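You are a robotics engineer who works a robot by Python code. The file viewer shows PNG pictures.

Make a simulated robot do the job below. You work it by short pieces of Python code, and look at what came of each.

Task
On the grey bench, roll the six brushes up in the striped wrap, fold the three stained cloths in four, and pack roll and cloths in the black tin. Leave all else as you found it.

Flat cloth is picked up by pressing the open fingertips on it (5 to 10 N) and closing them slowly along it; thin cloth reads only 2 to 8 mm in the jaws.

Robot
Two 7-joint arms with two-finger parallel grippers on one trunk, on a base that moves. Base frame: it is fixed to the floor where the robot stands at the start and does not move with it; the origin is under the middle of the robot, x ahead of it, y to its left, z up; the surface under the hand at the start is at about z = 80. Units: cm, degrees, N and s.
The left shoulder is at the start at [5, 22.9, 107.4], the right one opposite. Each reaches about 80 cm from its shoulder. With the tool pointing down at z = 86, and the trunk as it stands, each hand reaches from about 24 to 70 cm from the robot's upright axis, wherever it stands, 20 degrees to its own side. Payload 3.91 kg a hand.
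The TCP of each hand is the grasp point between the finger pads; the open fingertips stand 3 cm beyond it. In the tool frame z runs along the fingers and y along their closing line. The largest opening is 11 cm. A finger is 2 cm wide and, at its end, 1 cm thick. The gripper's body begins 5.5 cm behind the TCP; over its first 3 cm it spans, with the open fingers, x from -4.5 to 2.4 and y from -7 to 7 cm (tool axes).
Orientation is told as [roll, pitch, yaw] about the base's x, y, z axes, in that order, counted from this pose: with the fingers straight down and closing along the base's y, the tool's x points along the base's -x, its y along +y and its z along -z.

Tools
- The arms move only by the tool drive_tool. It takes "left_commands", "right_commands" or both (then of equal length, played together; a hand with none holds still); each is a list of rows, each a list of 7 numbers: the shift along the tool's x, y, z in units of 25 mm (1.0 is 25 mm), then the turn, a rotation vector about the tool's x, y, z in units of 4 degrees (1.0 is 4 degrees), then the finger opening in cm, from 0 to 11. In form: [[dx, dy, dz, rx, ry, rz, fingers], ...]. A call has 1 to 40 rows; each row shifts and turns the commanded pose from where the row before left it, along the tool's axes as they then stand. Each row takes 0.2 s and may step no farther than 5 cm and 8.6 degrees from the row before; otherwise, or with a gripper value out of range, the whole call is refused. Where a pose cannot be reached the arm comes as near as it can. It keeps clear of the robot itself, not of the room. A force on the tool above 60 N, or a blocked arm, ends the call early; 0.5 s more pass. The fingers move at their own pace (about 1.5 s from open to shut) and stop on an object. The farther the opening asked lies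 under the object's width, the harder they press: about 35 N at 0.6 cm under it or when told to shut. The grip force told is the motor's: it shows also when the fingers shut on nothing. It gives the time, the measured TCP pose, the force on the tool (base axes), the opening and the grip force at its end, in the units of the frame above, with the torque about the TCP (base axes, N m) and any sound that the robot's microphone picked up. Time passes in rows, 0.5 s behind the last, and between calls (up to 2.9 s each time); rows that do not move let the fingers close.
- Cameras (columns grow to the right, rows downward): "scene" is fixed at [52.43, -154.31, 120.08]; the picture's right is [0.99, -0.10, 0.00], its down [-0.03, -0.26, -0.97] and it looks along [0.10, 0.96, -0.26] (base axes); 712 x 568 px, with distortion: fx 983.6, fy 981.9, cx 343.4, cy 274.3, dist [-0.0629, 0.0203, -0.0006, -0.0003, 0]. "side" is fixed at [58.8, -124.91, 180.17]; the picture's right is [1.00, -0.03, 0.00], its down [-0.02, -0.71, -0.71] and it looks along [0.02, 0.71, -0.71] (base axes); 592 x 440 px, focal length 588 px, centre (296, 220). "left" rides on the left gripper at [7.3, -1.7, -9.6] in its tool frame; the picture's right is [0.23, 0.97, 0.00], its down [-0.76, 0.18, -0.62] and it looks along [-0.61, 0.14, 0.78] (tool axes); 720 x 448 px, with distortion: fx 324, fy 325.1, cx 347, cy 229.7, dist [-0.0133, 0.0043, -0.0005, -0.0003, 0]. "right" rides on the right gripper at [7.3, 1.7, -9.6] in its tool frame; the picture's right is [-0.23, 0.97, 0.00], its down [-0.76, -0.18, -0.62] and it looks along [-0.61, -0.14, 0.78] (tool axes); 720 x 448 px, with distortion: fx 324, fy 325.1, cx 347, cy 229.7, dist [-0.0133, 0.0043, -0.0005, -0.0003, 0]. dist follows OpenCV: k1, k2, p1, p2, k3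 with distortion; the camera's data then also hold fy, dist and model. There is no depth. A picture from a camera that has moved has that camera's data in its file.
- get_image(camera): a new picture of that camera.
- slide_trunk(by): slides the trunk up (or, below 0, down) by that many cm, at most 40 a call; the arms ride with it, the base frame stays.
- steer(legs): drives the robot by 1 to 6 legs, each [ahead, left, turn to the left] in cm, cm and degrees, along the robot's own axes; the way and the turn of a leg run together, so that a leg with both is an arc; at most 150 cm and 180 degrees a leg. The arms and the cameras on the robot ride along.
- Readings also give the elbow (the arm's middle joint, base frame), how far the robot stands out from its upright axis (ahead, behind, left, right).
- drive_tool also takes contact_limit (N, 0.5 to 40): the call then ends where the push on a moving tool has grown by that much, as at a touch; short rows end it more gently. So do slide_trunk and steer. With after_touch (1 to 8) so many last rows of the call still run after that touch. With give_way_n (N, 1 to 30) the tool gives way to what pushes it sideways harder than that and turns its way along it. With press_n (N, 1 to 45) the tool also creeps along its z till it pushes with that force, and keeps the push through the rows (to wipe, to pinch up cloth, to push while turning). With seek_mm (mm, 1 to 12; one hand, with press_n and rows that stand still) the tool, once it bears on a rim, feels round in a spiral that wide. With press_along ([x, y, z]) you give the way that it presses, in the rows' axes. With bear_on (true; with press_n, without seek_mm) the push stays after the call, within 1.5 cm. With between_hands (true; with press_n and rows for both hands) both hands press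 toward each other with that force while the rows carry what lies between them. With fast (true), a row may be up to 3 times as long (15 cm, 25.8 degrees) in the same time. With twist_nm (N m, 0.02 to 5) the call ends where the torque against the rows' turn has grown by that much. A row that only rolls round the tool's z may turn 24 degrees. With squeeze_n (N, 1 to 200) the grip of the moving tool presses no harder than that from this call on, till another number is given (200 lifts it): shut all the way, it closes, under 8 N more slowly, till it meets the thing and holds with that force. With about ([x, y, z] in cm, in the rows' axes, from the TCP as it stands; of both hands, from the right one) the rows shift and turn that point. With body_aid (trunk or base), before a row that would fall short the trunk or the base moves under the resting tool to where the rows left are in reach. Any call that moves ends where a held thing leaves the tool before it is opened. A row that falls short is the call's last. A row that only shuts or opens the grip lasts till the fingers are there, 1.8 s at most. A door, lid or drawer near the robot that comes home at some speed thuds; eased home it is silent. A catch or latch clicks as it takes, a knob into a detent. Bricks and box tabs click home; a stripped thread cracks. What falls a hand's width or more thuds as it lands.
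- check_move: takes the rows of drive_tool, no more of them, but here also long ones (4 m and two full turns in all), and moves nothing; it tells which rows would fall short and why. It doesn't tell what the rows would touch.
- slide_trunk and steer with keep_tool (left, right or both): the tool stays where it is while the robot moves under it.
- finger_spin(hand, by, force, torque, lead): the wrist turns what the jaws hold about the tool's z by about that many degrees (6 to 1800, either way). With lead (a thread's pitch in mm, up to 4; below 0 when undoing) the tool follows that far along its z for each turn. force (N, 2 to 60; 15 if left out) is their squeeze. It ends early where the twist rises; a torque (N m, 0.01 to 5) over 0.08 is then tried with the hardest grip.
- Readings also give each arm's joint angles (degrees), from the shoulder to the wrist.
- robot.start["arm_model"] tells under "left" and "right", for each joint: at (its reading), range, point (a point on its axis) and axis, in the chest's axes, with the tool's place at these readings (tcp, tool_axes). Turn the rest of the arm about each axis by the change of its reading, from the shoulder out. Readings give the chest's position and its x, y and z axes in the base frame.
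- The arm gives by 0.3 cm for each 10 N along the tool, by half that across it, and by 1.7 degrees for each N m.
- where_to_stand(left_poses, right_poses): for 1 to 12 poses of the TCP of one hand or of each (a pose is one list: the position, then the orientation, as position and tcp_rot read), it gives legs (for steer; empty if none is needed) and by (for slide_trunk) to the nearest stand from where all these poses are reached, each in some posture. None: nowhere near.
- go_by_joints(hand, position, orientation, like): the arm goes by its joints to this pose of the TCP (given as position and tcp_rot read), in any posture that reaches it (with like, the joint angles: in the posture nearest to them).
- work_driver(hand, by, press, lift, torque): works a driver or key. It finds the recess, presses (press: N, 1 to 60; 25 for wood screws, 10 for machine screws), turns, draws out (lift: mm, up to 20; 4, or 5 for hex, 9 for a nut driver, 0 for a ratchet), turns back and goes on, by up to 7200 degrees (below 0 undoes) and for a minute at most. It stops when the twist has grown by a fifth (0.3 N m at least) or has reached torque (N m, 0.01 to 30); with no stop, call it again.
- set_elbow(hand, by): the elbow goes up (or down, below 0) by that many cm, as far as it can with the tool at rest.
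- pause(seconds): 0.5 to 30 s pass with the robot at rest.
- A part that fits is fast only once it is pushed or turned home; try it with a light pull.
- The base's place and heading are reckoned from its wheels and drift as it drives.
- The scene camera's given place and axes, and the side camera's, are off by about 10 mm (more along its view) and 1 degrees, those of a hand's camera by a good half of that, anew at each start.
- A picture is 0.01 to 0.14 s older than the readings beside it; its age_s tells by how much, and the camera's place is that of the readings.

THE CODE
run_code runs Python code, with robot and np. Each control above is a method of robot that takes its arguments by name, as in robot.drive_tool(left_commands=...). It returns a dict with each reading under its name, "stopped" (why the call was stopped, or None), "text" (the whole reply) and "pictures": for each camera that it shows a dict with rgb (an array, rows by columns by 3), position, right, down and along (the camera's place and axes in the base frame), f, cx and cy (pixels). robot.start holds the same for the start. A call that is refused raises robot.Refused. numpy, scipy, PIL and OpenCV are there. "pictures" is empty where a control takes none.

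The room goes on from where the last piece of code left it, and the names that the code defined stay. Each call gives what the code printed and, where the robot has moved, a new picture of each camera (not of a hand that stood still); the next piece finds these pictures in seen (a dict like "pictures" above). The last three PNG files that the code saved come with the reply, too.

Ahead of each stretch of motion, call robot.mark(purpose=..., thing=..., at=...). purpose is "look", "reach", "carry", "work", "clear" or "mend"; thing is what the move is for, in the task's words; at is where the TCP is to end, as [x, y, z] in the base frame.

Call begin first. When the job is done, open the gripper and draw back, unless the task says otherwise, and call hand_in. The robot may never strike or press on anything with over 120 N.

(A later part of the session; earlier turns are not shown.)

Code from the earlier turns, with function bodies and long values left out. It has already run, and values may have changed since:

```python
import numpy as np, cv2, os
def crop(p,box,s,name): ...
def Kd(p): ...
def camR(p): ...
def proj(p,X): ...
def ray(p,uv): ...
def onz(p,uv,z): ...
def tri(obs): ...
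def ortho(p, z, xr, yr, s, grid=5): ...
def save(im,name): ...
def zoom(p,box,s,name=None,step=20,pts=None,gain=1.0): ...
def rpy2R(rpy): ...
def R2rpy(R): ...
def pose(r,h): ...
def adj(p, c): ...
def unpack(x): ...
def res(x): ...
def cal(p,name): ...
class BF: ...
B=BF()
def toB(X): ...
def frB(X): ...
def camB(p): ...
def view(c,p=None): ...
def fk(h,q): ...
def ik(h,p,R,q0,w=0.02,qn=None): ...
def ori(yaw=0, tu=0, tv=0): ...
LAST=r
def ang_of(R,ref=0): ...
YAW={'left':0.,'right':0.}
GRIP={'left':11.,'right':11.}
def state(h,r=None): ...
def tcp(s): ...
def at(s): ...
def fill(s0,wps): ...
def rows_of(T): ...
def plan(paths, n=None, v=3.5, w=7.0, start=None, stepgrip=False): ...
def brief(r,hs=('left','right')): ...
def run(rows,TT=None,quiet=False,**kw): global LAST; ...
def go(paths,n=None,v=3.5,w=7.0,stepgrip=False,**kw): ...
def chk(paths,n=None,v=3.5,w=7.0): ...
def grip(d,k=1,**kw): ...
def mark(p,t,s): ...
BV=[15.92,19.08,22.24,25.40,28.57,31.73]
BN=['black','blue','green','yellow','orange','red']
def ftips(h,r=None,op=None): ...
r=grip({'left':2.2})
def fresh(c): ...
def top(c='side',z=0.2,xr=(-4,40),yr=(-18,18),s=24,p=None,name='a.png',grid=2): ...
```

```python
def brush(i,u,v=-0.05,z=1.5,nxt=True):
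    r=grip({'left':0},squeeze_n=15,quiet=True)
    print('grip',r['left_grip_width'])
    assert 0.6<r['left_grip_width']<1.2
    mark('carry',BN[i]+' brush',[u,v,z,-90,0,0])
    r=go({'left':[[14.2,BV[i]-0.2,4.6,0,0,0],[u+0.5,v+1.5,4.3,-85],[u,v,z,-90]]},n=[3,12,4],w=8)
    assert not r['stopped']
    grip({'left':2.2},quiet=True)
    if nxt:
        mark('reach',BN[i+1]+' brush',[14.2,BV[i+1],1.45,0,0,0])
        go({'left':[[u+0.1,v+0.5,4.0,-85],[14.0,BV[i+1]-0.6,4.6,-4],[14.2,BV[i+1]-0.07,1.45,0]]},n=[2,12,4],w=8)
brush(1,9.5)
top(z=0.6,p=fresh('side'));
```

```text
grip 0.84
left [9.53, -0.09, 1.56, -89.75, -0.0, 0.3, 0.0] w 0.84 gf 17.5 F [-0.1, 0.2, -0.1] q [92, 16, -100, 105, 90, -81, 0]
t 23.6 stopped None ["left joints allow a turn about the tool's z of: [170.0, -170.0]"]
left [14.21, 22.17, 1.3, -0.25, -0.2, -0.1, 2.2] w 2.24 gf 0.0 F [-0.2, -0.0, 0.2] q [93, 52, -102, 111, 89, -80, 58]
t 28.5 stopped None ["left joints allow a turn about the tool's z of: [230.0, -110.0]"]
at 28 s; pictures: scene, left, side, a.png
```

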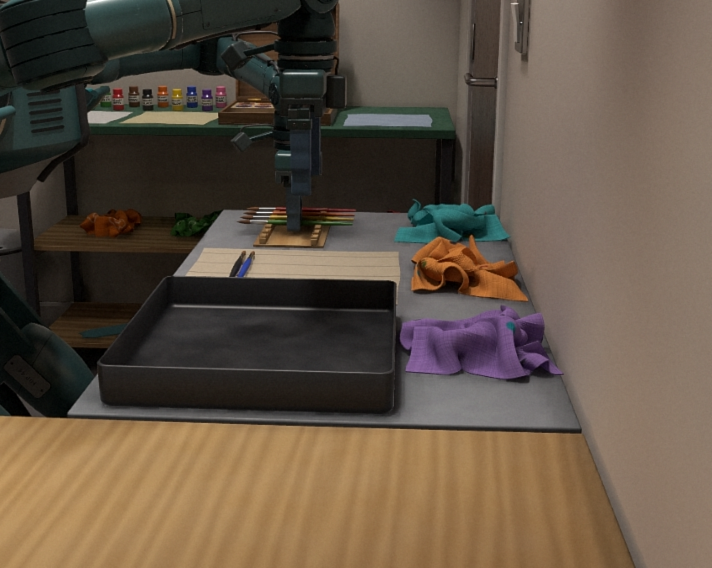

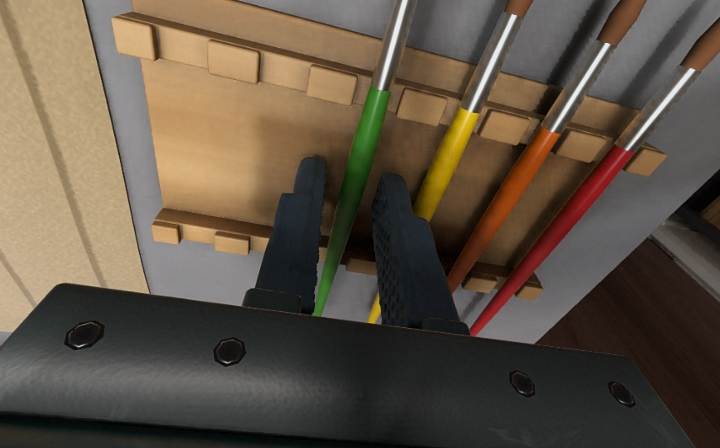

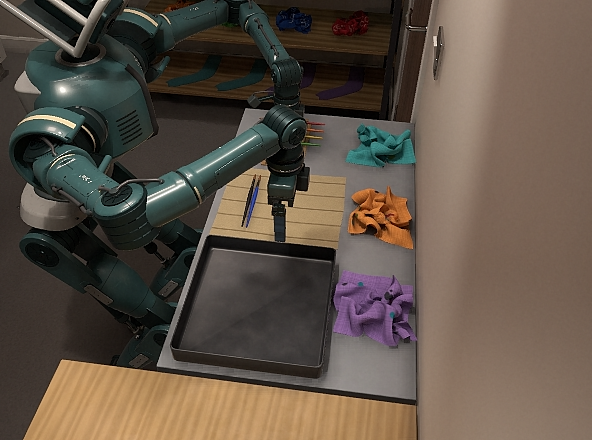

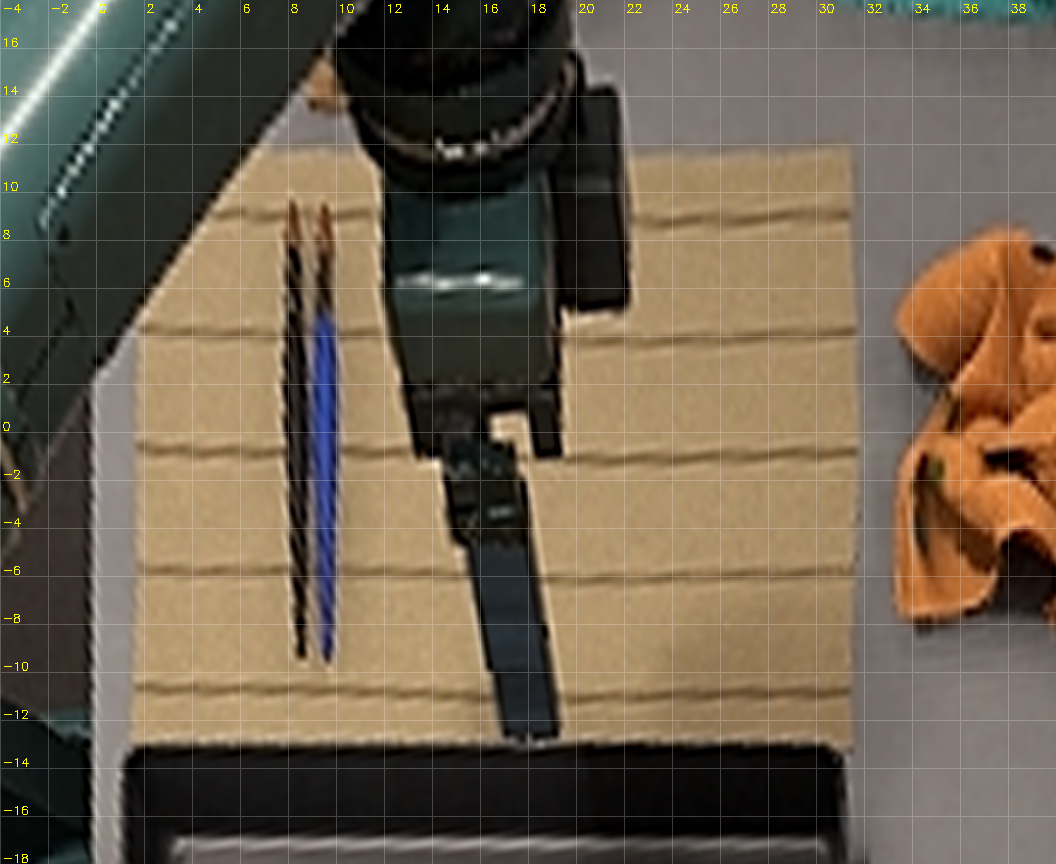

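```python
brush(2,10.55,v=-0.1)
top(z=0.6,p=fresh('side'),xr=(0,20),yr=(-13,13),s=30);
```

```text
grip 0.78
left [10.55, -0.14, 1.47, -90.05, 0.2, 0.1, 0.0] w 0.78 gf 25.8 F [-0.3, -0.1, 0.0] q [92, 16, -99, 103, 90, -81, -3]
t 34.6 stopped None ["left joints allow a turn about the tool's z of: [170.0, -170.0]"]
left [14.29, 25.34, 1.46, 0.05, 0.1, 0.2, 2.2] w 2.19 gf 0.1 F [-0.3, -0.0, 0.2] q [94, 57, -103, 111, 88, -80, 54]
t 39.4 stopped None ["left joints allow a turn about the tool's z of: [220.0, -110.0]"]
at 39 s; pictures: scene, left, side, a.png
```

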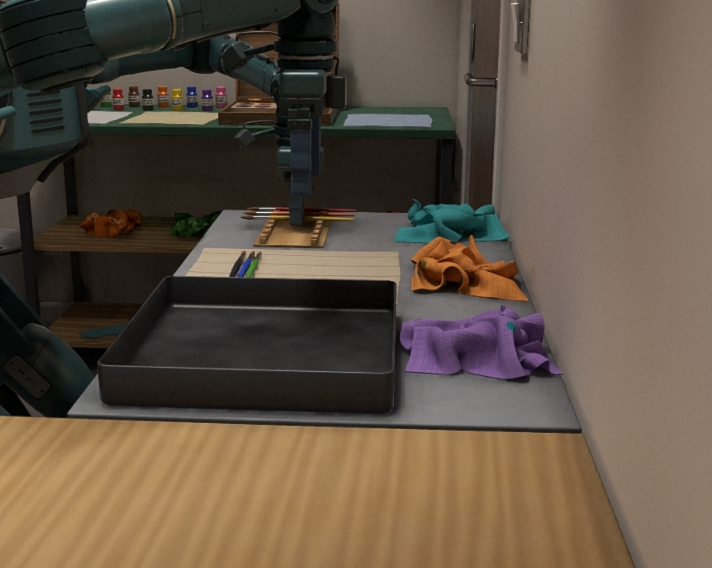

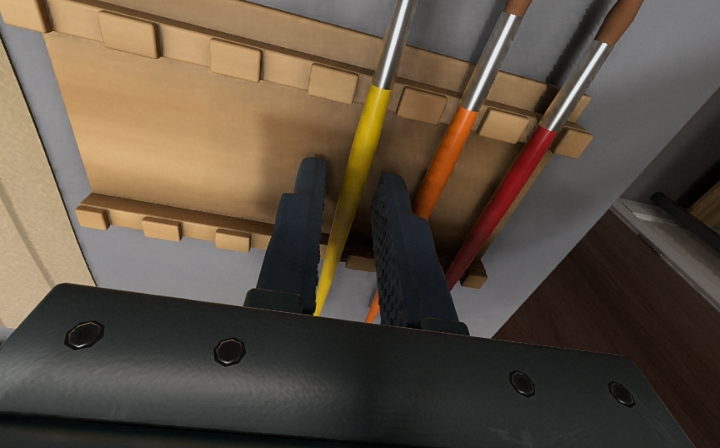

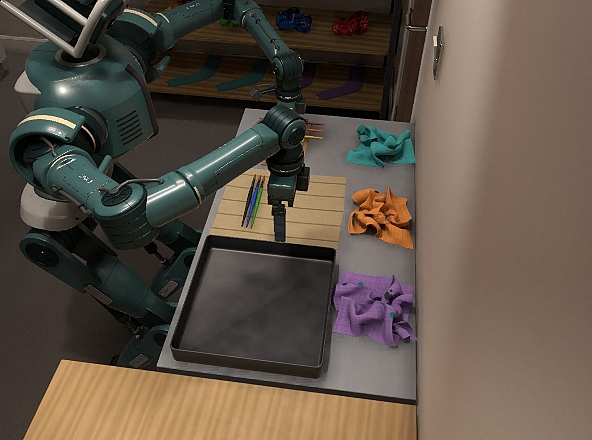

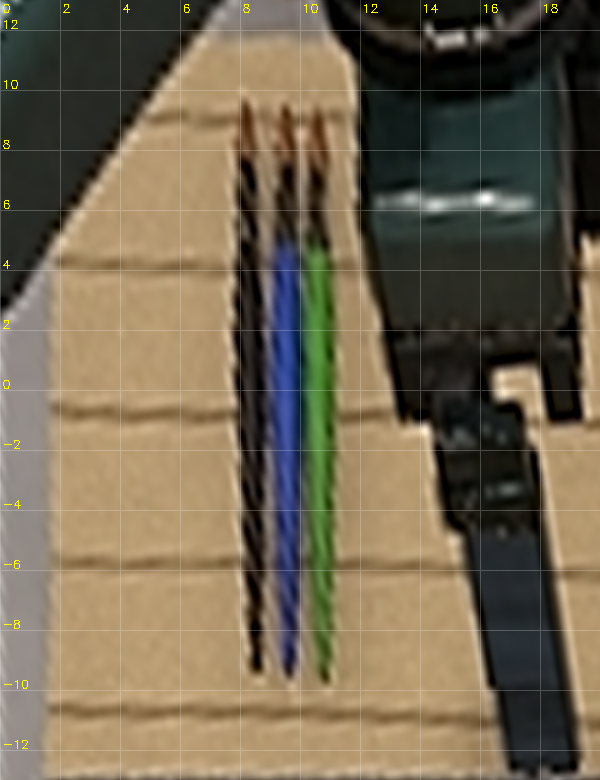

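```python
brush(3,8.93,v=-0.1,z=1.5)
top(z=0.8,p=fresh('side'),xr=(0,20),yr=(-13,13),s=30);
zoom(fresh('scene'),(190,230,300,290),7,'b.png');
```

```text
grip 0.78
left [8.98, -0.16, 1.62, -89.65, -0.2, -0.1, 0.0] w 0.78 gf 15.4 F [-0.2, -0.0, -0.1] q [92, 16, -100, 106, 90, -81, 0]
t 45.2 stopped None ["left joints allow a turn about the tool's z of: [170.0, -170.0]"]
left [14.35, 28.51, 1.55, -0.05, -0.2, -0.2, 2.2] w 2.16 gf 0.0 F [-0.2, 0.3, 0.2] q [94, 62, -102, 110, 89, -81, 48]
t 50.2 stopped None ["left joints allow a turn about the tool's z of: [220.0, -120.0]"]
at 50 s; pictures: scene, left, side, a.png, b.png
```

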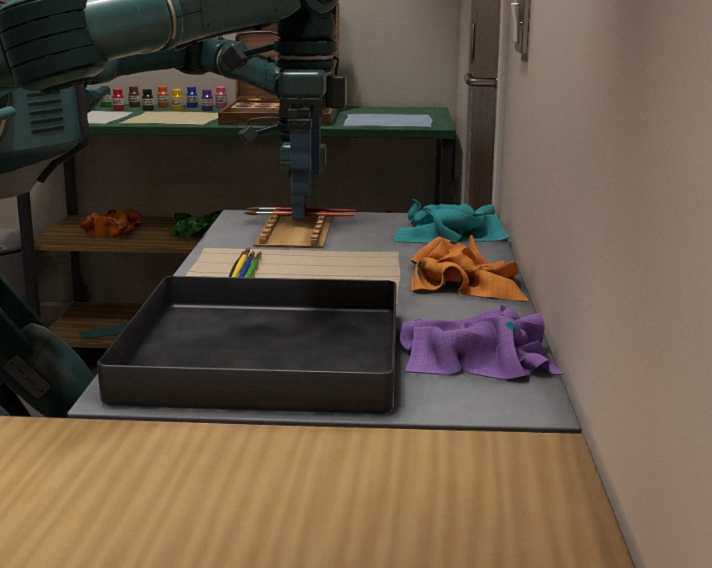

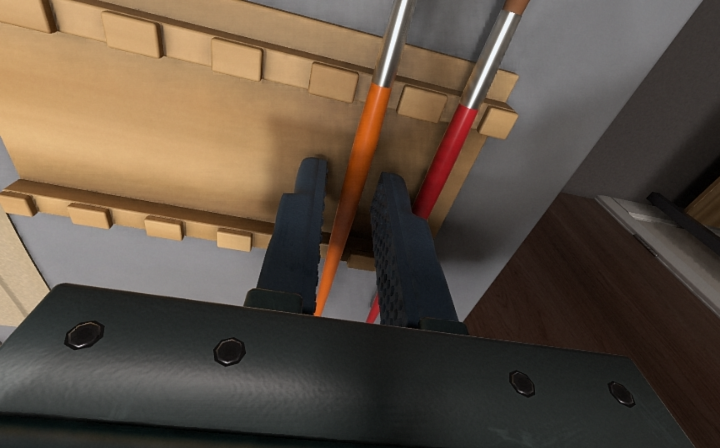

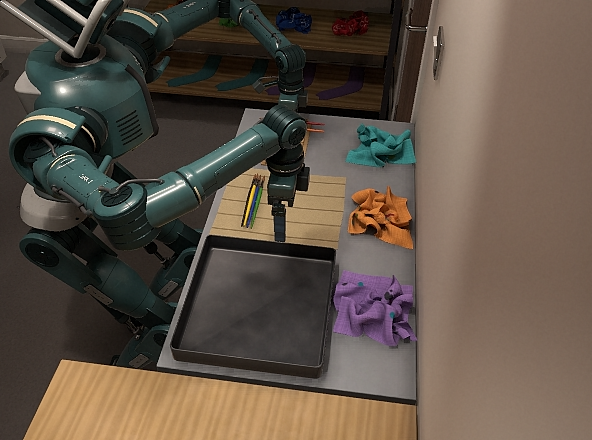

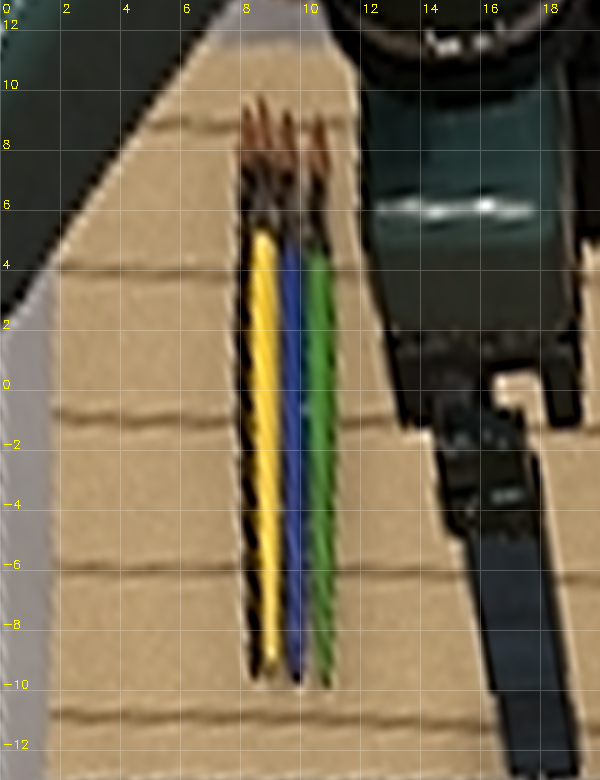

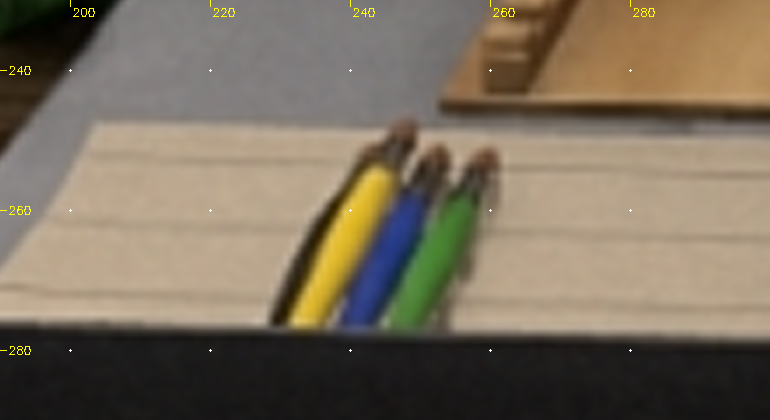

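```python
brush(4,10.1,v=-0.1,z=2.1)
top(z=0.8,p=fresh('side'),xr=(0,20),yr=(-13,13),s=30);
zoom(fresh('scene'),(190,230,300,290),7,'b.png');
```

```text
grip 0.73
left [9.91, -0.1, 1.99, -90.45, 0.2, 0.3, 0.0] w 0.73 gf 15.2 F [-0.2, 0.1, -0.2] q [93, 16, -99, 104, 91, -81, -2]
t 55.9 stopped None ["left joints allow a turn about the tool's z of: [170.0, -170.0]"]
left [14.16, 31.67, 1.34, 0.15, -0.1, 0.2, 2.2] w 2.24 gf 0.1 F [-0.2, 0.1, 0.1] q [94, 66, -103, 109, 88, -81, 43]
t 60.7 stopped None ["left joints allow a turn about the tool's z of: [210.0, -120.0]"]
at 61 s; pictures: scene, left, side, a.png, b.png
```

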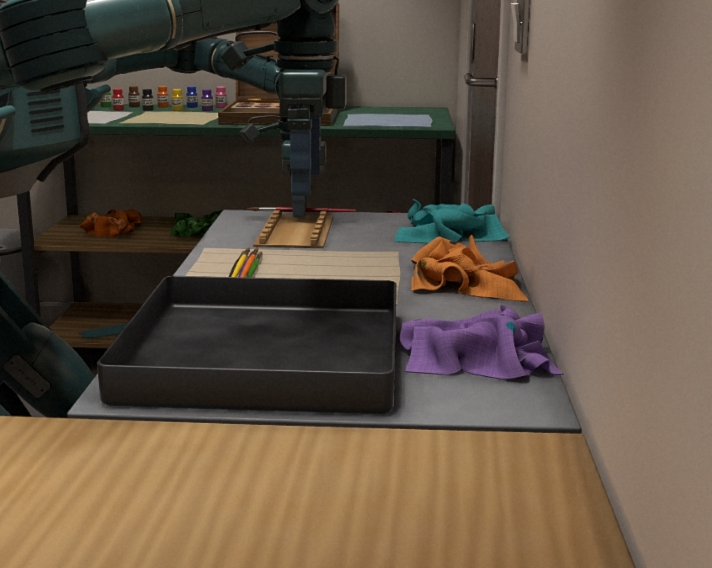

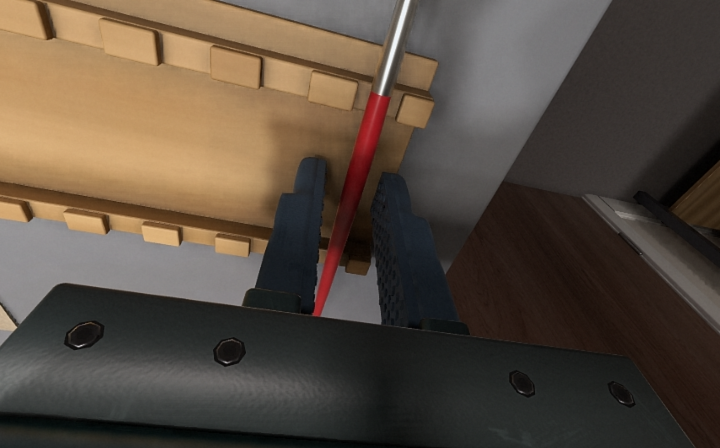

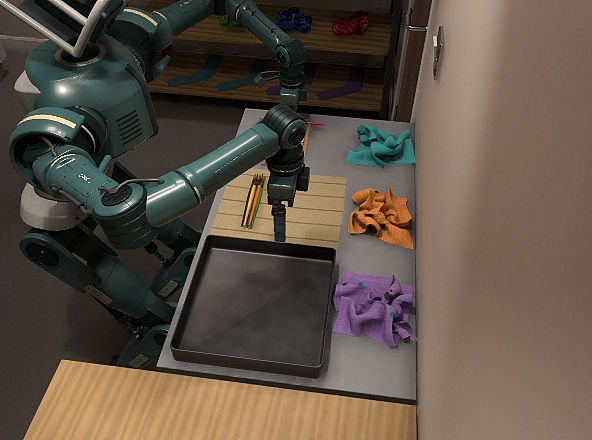

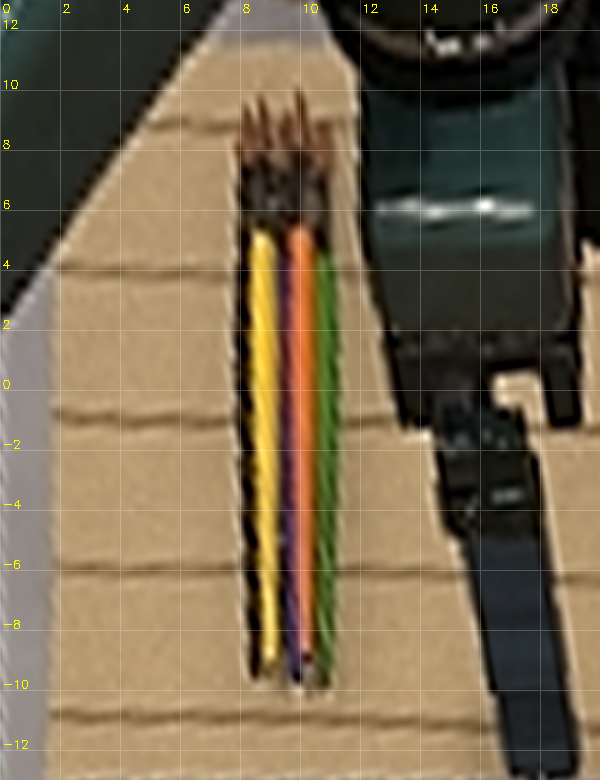

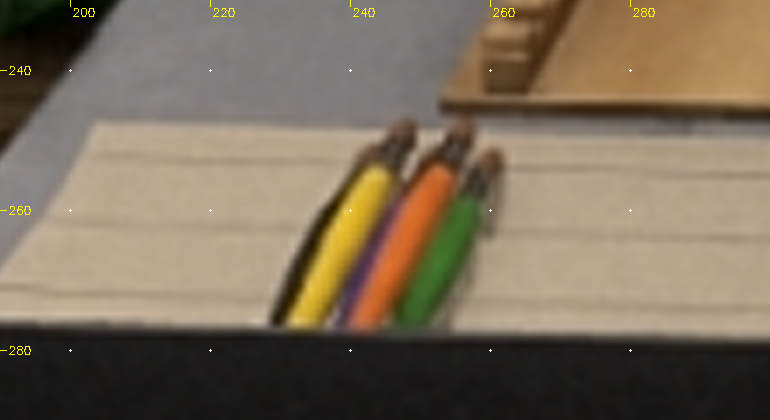

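```python
brush(5,9.45,v=-0.1,z=2.1,nxt=False)
top(z=0.8,p=fresh('side'),xr=(0,20),yr=(-13,13),s=30);
```

```text
grip 0.68
left [9.38, -0.07, 2.09, -89.85, 0.1, 0.1, 0.0] w 0.68 gf 28.3 F [-0.0, 0.1, -0.1] q [93, 16, -99, 106, 90, -81, 0]
t 67.0 stopped None ["left joints allow a turn about the tool's z of: [170.0, -170.0]"]
at 68 s; pictures: scene, left, side, a.png
```

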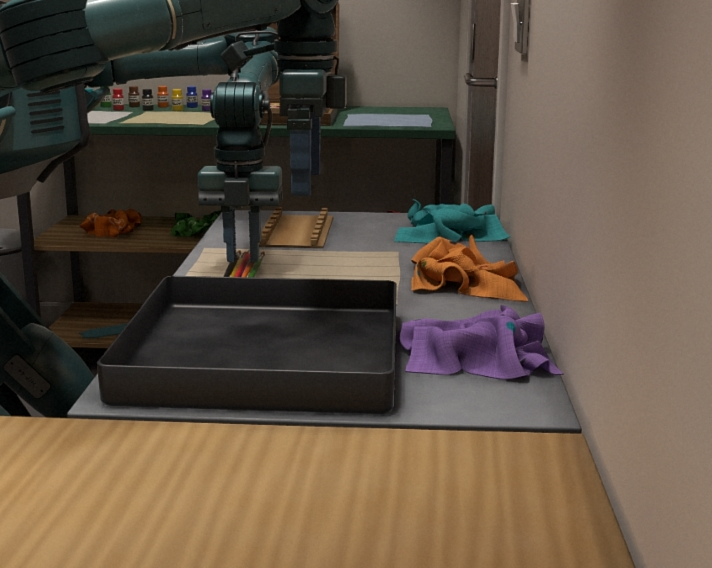

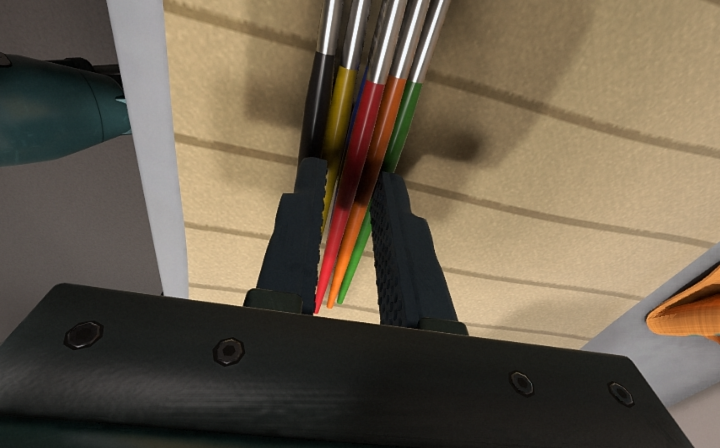

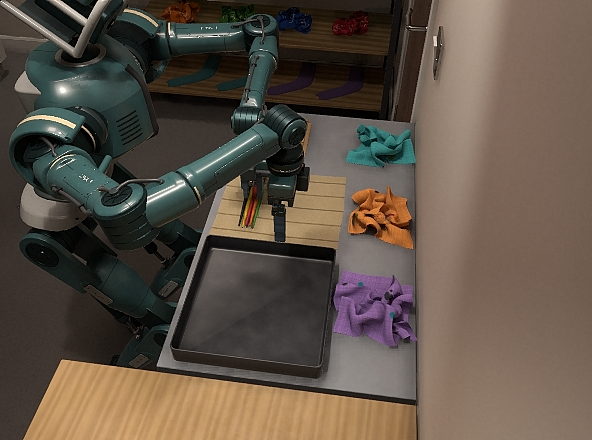

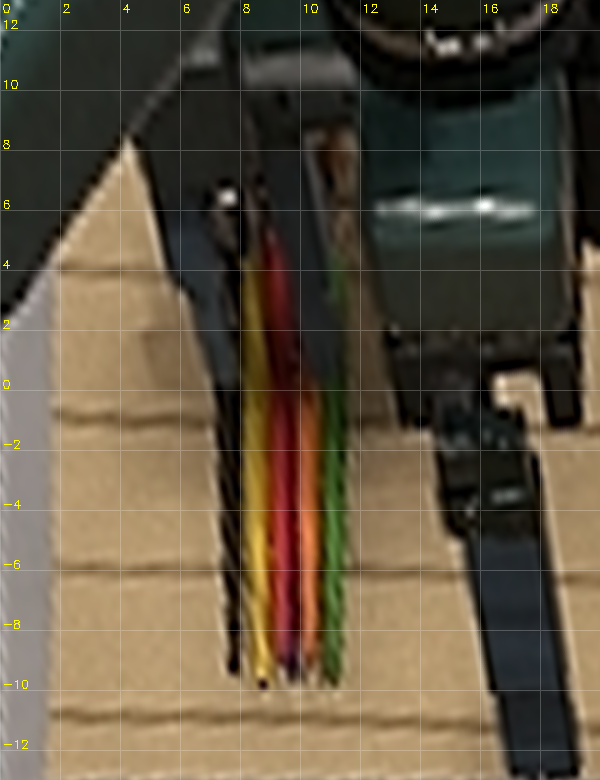

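```python
def chestT(r=None):
    r=r or LAST
    return np.array(r['chest position']),np.array(r['chest axes']).T
def ikB(h,s,q0,**k):
    p,R=tcp(s); c,Rc=chestT()
    return ik(h,Rc.T@(frB(p)-c),Rc.T@B.R@R,np.array(q0,float),**k)
def fkB(h,q):
    c,Rc=chestT(); p,R,pts,_=fk(h,q)
    return toB(c+Rc@p),B.R.T@Rc@R,toB(c+pts@Rc.T)
qR=np.array(LAST['right_joint angles']); print(qR, fkB('right',qR)[0], tcp(state('right'))[0])
for s in ([3.9,-6.5,6,90,0,0],[6,-12,10,90,0,0],[8,-18,12,70,0,0]):
    q,e1,e2=ikB('right',s,[96,27,-103,120,88,-80,-6]); print(s,q.round(0),e1,e2)
    for a in np.linspace(0,1,7):
        p,R,pts=fkB('right',qR+(q-qR)*a); print('   tip',(p+3*R[:,2]).round(0),'wrist',pts[5].round(0))
q,e1,e2=ikB('left',[3.9,6.5,4,-90,0,0],LAST['left_joint angles']); print(q.round(0),fkB('left',q)[2].round(0))
```

```text
[ 108.6   42.8  -94.9   90.7  -76.    97.6 -131.9] [ 20.88650722 -21.50828645  20.58897945] [ 20.83825785 -21.54355372  20.56      ]
[3.9, -6.5, 6, 90, 0, 0] [100.  29. -99. 125.  95. -82.   5.] 0.0004330354550435342 0.0005333802580496915
   tip [ 21. -22.  18.] wrist [ 21. -22.  40.]
   tip [16. -4. 20.] wrist [ 19. -18.  37.]
   tip [14.  6. 28.] wrist [ 17. -15.  35.]
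   tip [18. 10. 32.] wrist [ 14. -12.  33.]
   tip [22.  9. 26.] wrist [11. -9. 31.]
   tip [17.  4. 13.] wrist [ 7. -8. 30.]
   tip [ 4. -6.  6.] wrist [ 4. -6. 28.]
[6, -12, 10, 90, 0, 0] [104.  41. -96. 126. 101. -86.  -6.] 0.001469067040876514 0.0035442205887229582
   tip [ 21. -22.  18.] wrist [ 21. -22.  40.]
   tip [17. -5. 22.] wrist [ 19. -19.  38.]
   tip [16.  4. 31.] wrist [ 17. -17.  37.]
   tip [21.  5. 36.] wrist [ 14. -15.  36.]
   tip [26.  2. 30.] wrist [ 12. -14.  34.]
   tip [20. -3. 17.] wrist [  9. -13.  33.]
   tip [  6. -12.  10.] wrist [  6. -12.  32.]
[8, -18, 12, 70, 0, 0] [106.  52. -95. 124. 102. -91.   2.] 0.0024120426736903553 0.006338088140023723
   tip [ 21. -22.  18.] wrist [ 21. -22.  40.]
   tip [18. -6. 22.] wrist [ 19. -21.  39.]
   tip [18.  2. 33.] wrist [ 17. -20.  38.]
   tip [25.  0. 38.] wrist [ 15. -19.  37.]
   tip [29. -5. 32.] wrist [ 13. -19.  36.]
   tip [ 24. -11.  19.] wrist [ 10. -18.  35.]
   tip [  8. -18.  12.] wrist [  8. -18.  34.]
[ 95.  29. -98. 125.  90. -83.   5.] [[-23.  17.  28.]
 [-23.  23.  28.]
 [-15.  27.  28.]
 [  5.  36.  30.]
 [  6.  27.  29.]
 [  4.   6.  26.]
 [  4.   6.  21.]]
at 68 s; pictures: none, as the robot has not moved
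```

```python
def byj(h,s,like):
    global LAST
    p,R=tcp(s)
    r=robot.go_by_joints(hand=h,position=frB(p).round(2).tolist(),orientation=R2rpy(B.R@R).round(2).tolist(),like=[float(x) for x in like])
    LAST=r; YAW[h]=s[3]; brief(r,[h]); return r
mark('reach','striped wrap',[4.1,6.3,0.5,-90,0,0])
go({'left':[[8.8,0.8,3.6,-90,0,0,2.6],[4.1,6.3,2.5,-90,0,0,3.2]]},n=[2,5])
mark('reach','striped wrap',[4.1,-6.7,0.5,90,0,0])
s=[6,-14,10,85,0,0]
q,_,_=ikB('right',s,[100,41,-99,126,98,-86,-6])
byj('right',s,q)
go({'right':[[4.1,-6.7,2.5,90,0,0,3.2]]},n=[8]);
```

```text
left [4.11, 6.33, 2.5, -90.35, 0.3, -0.0, 3.2] w 3.16 gf 0.1 F [-0.2, 0.2, -0.2] q [93, 28, -100, 124, 88, -81, 5]
t 70.0 stopped None ["left joints allow a turn about the tool's z of: [170.0, -160.0]"]
right [5.97, -13.97, 10.01, 84.75, -0.09, 0.11, 11.0] w 10.99 gf 0.1 F [0.1, -0.1, -0.1] q [103, 45, -94, 127, 100, -88, -3]
t 74.7 stopped None []
right [4.11, -6.73, 2.45, 90.15, 0.0, -0.2, 3.2] w 3.16 gf 0.1 F [-0.1, -0.1, -0.1] q [93, 29, -100, 125, 88, -82, 5]
t 76.6 stopped None ["right joints allow a turn about the tool's z of: [170.0, -170.0]"]
at 77 s; pictures: scene, right, left, side
```

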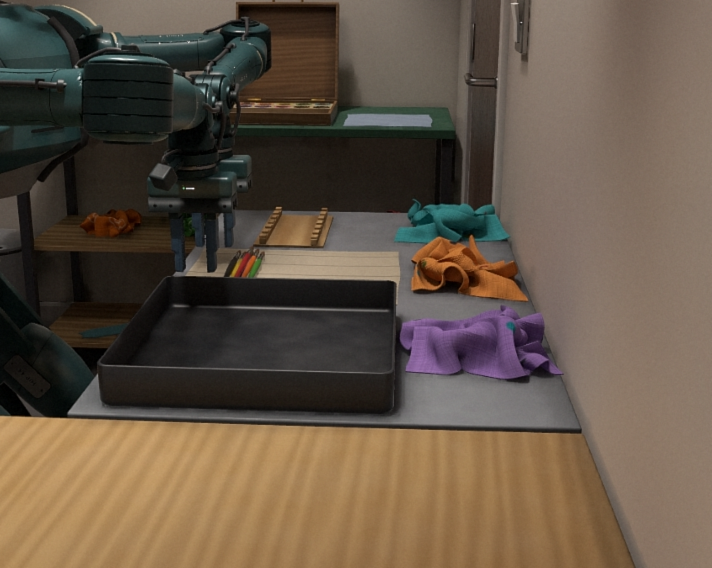

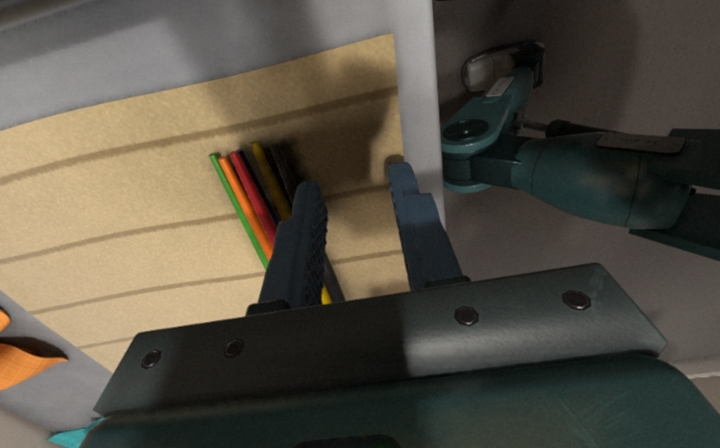

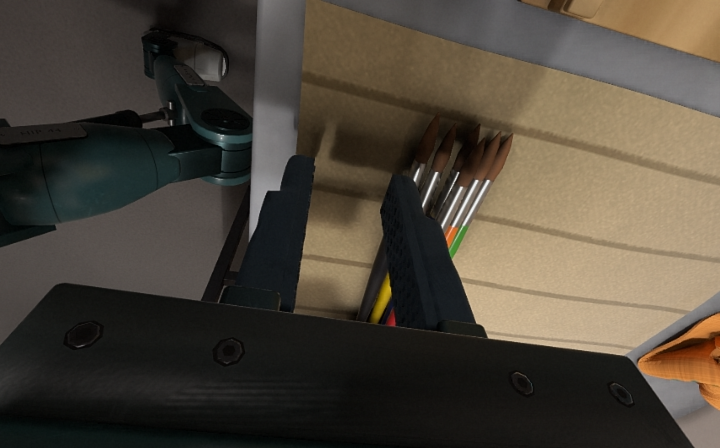

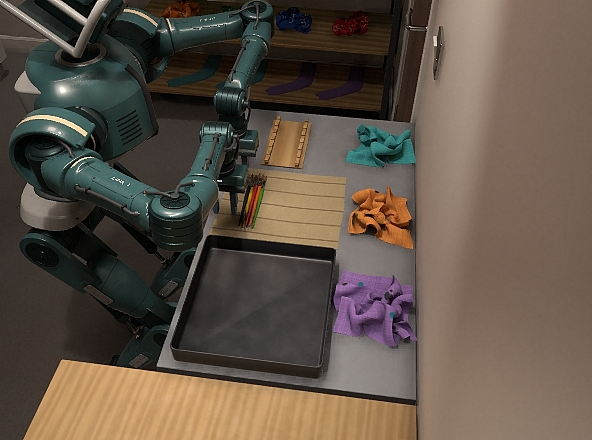

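```python
def foot(h,s,z=0.3):
    p,R=tcp(s); o=s[6]/2; out=[]
    for sy in(-1,1):
        q=p+np.array([[1,sy*o,3],[-1,sy*o,3],[-1,sy*(o+.9),3],[1,sy*(o+.9),3]])@R.T; out.append(q)
    return out
def topf(c,plans,z=0.3,xr=(-2,16),yr=(-15,15),s=30,p=None,grid=2,gain=1.0):
    im=ortho(p or view(c),z,xr,yr,s,grid)
    if gain!=1: im=np.clip(255*(im/255.)**(1/gain),0,255).astype(np.uint8)
    for st in plans:
        for q in foot(None,np.array(st,float)):
            cv2.polylines(im,[np.c_[(q[:,0]-xr[0])*s,(yr[1]-q[:,1])*s].round().astype(np.int32)],True,(255,0,0),1)
    return im
pl=[state('left'),state('right')]
save(np.hstack([topf('left',pl),topf('right',pl)]),'a.png')
```

```text
at 77 s; pictures: a.png
```

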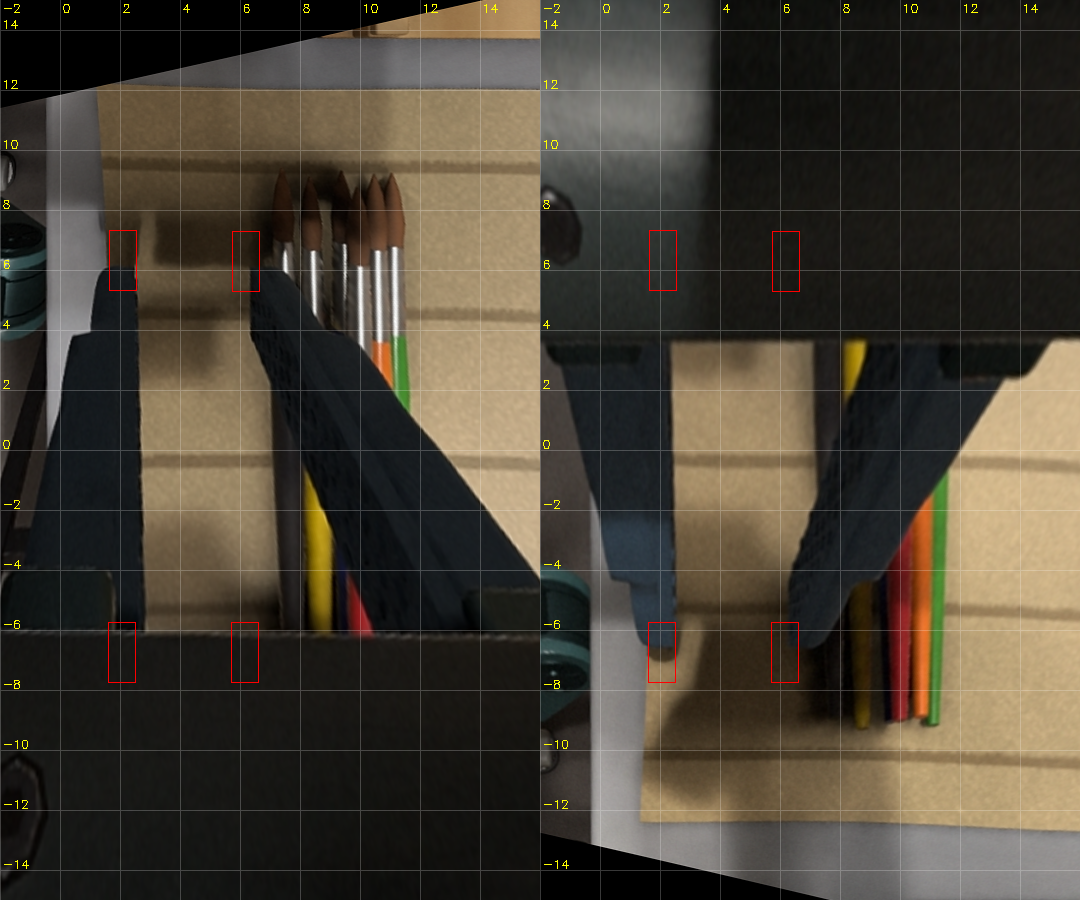

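```python
go({'left':[[3.8,6.3,0.65,-90,0,0,3.2]],'right':[[3.8,-6.7,0.65,90,0,0,3.2]]},n=[4],contact_limit=4)
def pinch(hs,press=6,hold=4,step=0.45,sq=25):
    o=max(GRIP[h] for h in hs)
    k=int(np.ceil(o/step))
    rows={h:[[0,0,0,0,0,0,GRIP[h]]]*hold+[[0,0,0,0,0,0,(x if x>0.75 else 0)] for x in np.linspace(GRIP[h],0,k+1)[1:]]+[[0,0,0,0,0,0,0]] for h in hs}
    return run(rows,press_n=press,squeeze_n=sq)
r=pinch(['left','right'])
print(r['text'])
```

```text
left [3.77, 6.28, 0.64, -89.85, -0.2, -0.0, 3.2] w 3.16 gf 0.0 F [-0.3, 0.2, -0.1] q [91, 28, -102, 124, 85, -80, 6]
right [3.76, -6.72, 0.68, 90.15, 0.0, -0.2, 3.2] w 3.16 gf 0.1 F [0.0, 0.0, -0.2] q [91, 29, -102, 125, 85, -81, 6]
t 77.8 stopped None ["left joints allow a turn about the tool's z of: [170.0, -170.0]", "right joints allow a turn about the tool's z of: [170.0, -170.0]"]
left [3.8, 6.23, 0.43, -89.95, -0.3, -0.3, 0.0] w 0.62 gf 22.0 F [-1.2, -1.5, 4.7] q [91, 28, -102, 124, 85, -80, 6]
right [3.76, -6.69, 0.31, 89.95, 0.0, 0.3, 0.0] w 0.24 gf 20.5 F [-1.0, 2.0, 5.2] q [90, 30, -102, 125, 84, -80, 6]
t 82.1 stopped None ["left joints allow a turn about the tool's z of: [170.0, -170.0]", "right joints allow a turn about the tool's z of: [170.0, -170.0]"]
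time_s: 82.1
left_position: [46.98, -11.72, 83.18]
left_tcp_rot: [-0.3, -0.3, -99.3]
left_ft_force: [-1.4, -1.3, 4.7]
left_mean force: [-0.62, 0.13, 5.53]
left_wrist_torque: [-0.04, 0.05, 0.0]
left_grip_width: 0.62
left_grip_force: 22.0
left_joint angles: [90.8, 28.3, -101.6, 123.8, 84.6, -80.0, 5.9]
left_elbow: [52.89, 17.41, 107.4]
right_position: [44.82, -24.49, 83.06]
right_tcp_rot: [0.0, -0.3, 80.6]
right_ft_force: [-0.7, 2.1, 5.2]
right_mean force: [-0.38, 0.35, 5.31]
right_wrist_torque: [0.04, 0.05, 0.0]
right_grip_width: 0.24
right_grip_force: 20.5
right_joint angles: [90.5, 29.5, -101.7, 124.7, 83.8, -80.1, 5.8]
right_elbow: [40.99, -53.9, 107.29]
left joints allow a turn about the tool's z of: [170.0, -170.0]
right joints allow a turn about the tool's z of: [170.0, -170.0]
trunk travel left (down, up): [-29.5, 20.8]
robot x, y, heading: [14.53, -12.62, -9.5]
stands out: [39.0, 30.0, 42.0, 43.0]
chest position: [14.33, -12.66, 107.43]
chest axes: [[0.9869, -0.1612, 0.0006], [0.1612, 0.9869, 0.0], [-0.0006, 0.0001, 1.0]]
at 82 s; pictures: scene, right, left, side
```

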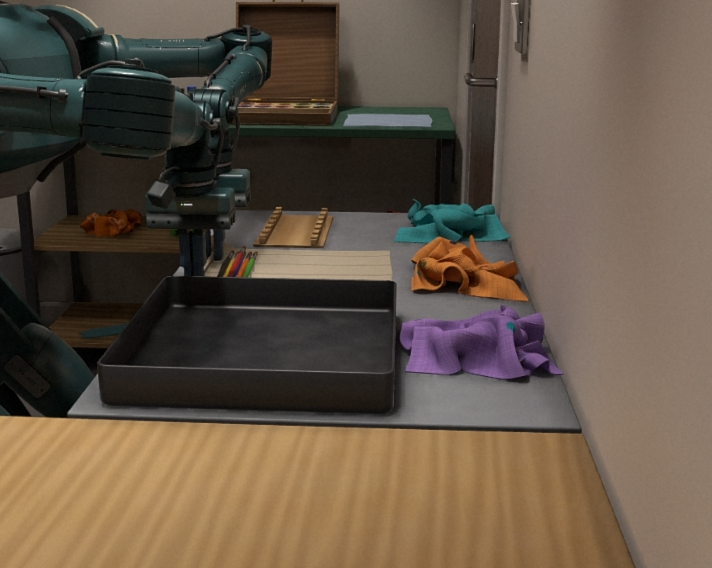

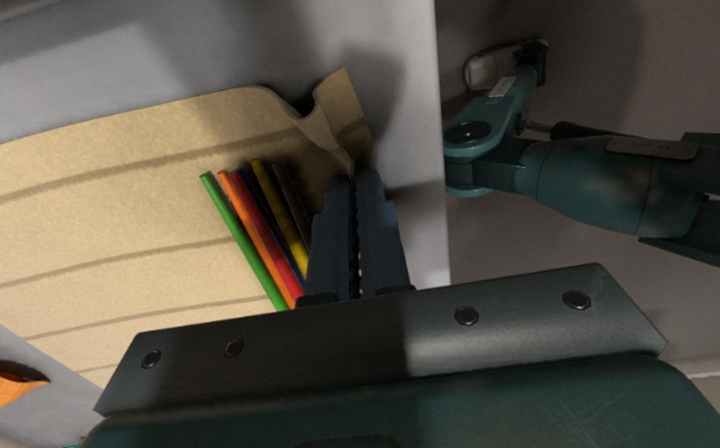

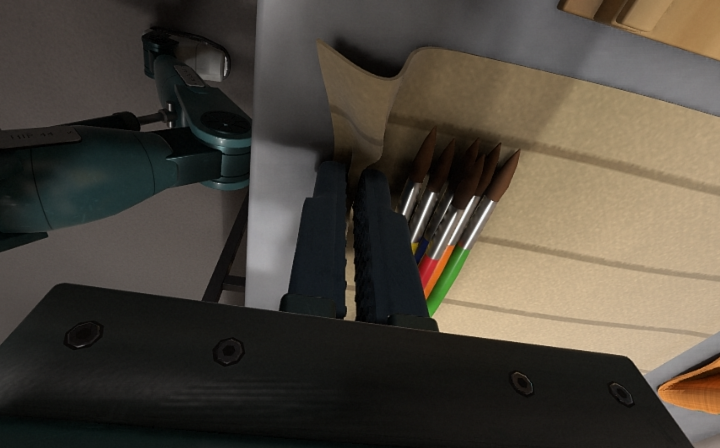

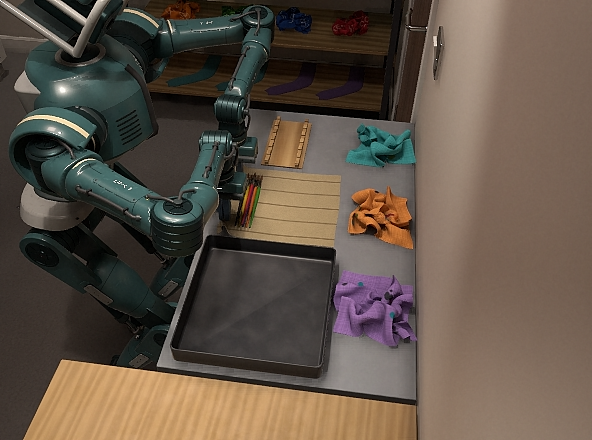

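```python
def both(wps,vl=6.3,vr=-6.7,lean=0):
    # wps: (u,z,tu[,opening])
    f=lambda v,yaw,tv:[[w[0],v,w[1],yaw,w[2],tv]+list(w[3:4]) for w in wps]
    return {'left':f(vl,-90,-lean),'right':f(vr,90,lean)}
mark('work','striped wrap',[10.5,6.3,3.0,-90,-25,0])
go(both([(4.6,2.2,-4),(7.2,3.4,-15),(10.5,3.2,-25)]),n=[4,4,5]);
```

```text
left [10.49, 6.33, 3.01, -89.69, -24.9, 0.08, 0.0] w 0.59 gf 21.3 F [-0.4, -2.5, -0.2] q [87, 22, -95, 89, 110, -94, -23]
right [10.51, -6.63, 3.02, 90.05, -24.7, -0.02, 0.0] w 0.24 gf 20.8 F [-0.6, 2.6, -0.2] q [87, 23, -95, 90, 110, -94, -24]
t 85.1 stopped None ["left joints allow a turn about the tool's z of: [150.0, -220.0]", "right joints allow a turn about the tool's z of: [220.0, -150.0]"]
at 85 s; pictures: scene, right, left, side
```

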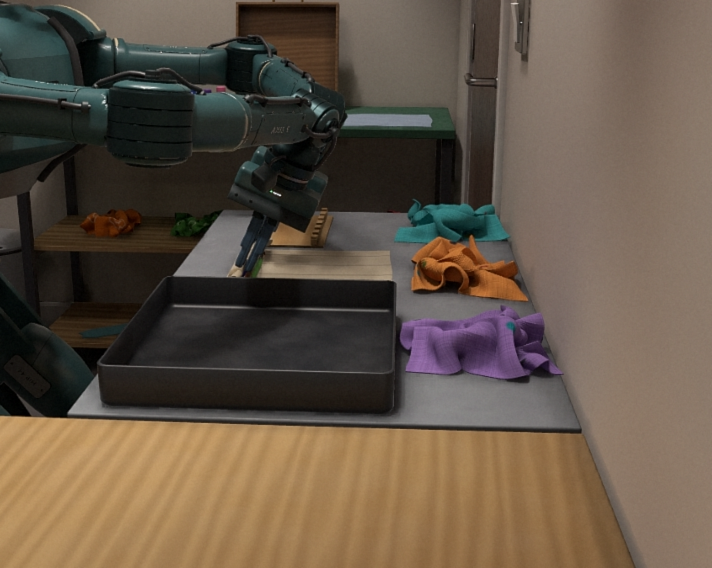

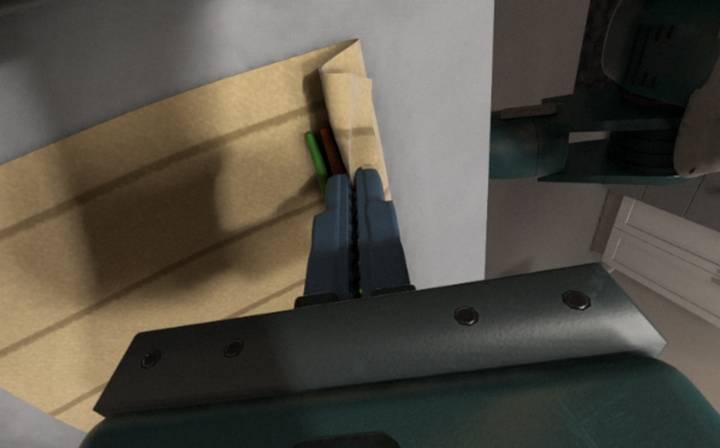

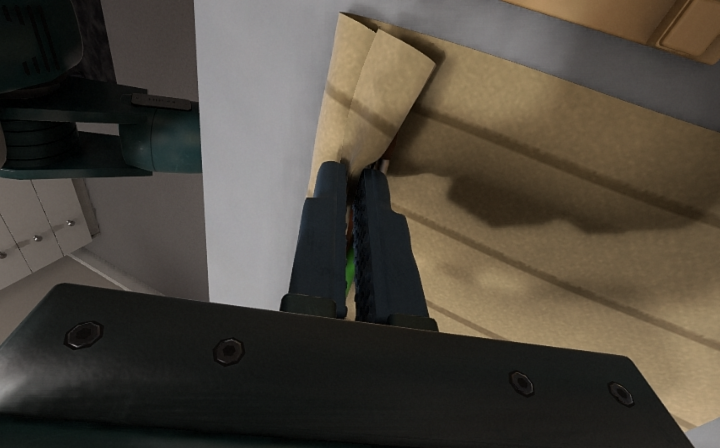

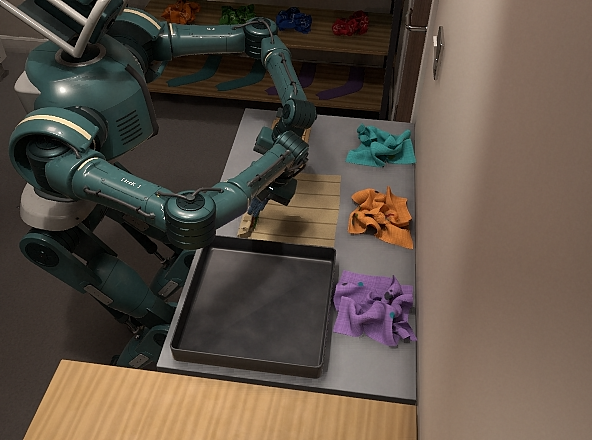

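```python
a=zoom(view('right'),(260,20,420,220),4,gain=1.3); b=zoom(view('left'),(290,0,450,200),4,gain=1.3)
save(np.hstack([a,b]),'a.png')
save(np.hstack([topf('left',[],z=0.6),topf('right',[],z=0.6),topf('side',[],z=0.6)]),'b.png')
zoom(view('scene'),(200,220,300,290),8,'c.png',gain=1.3);
```

```text
at 85 s; pictures: a.png, b.png, c.png
```

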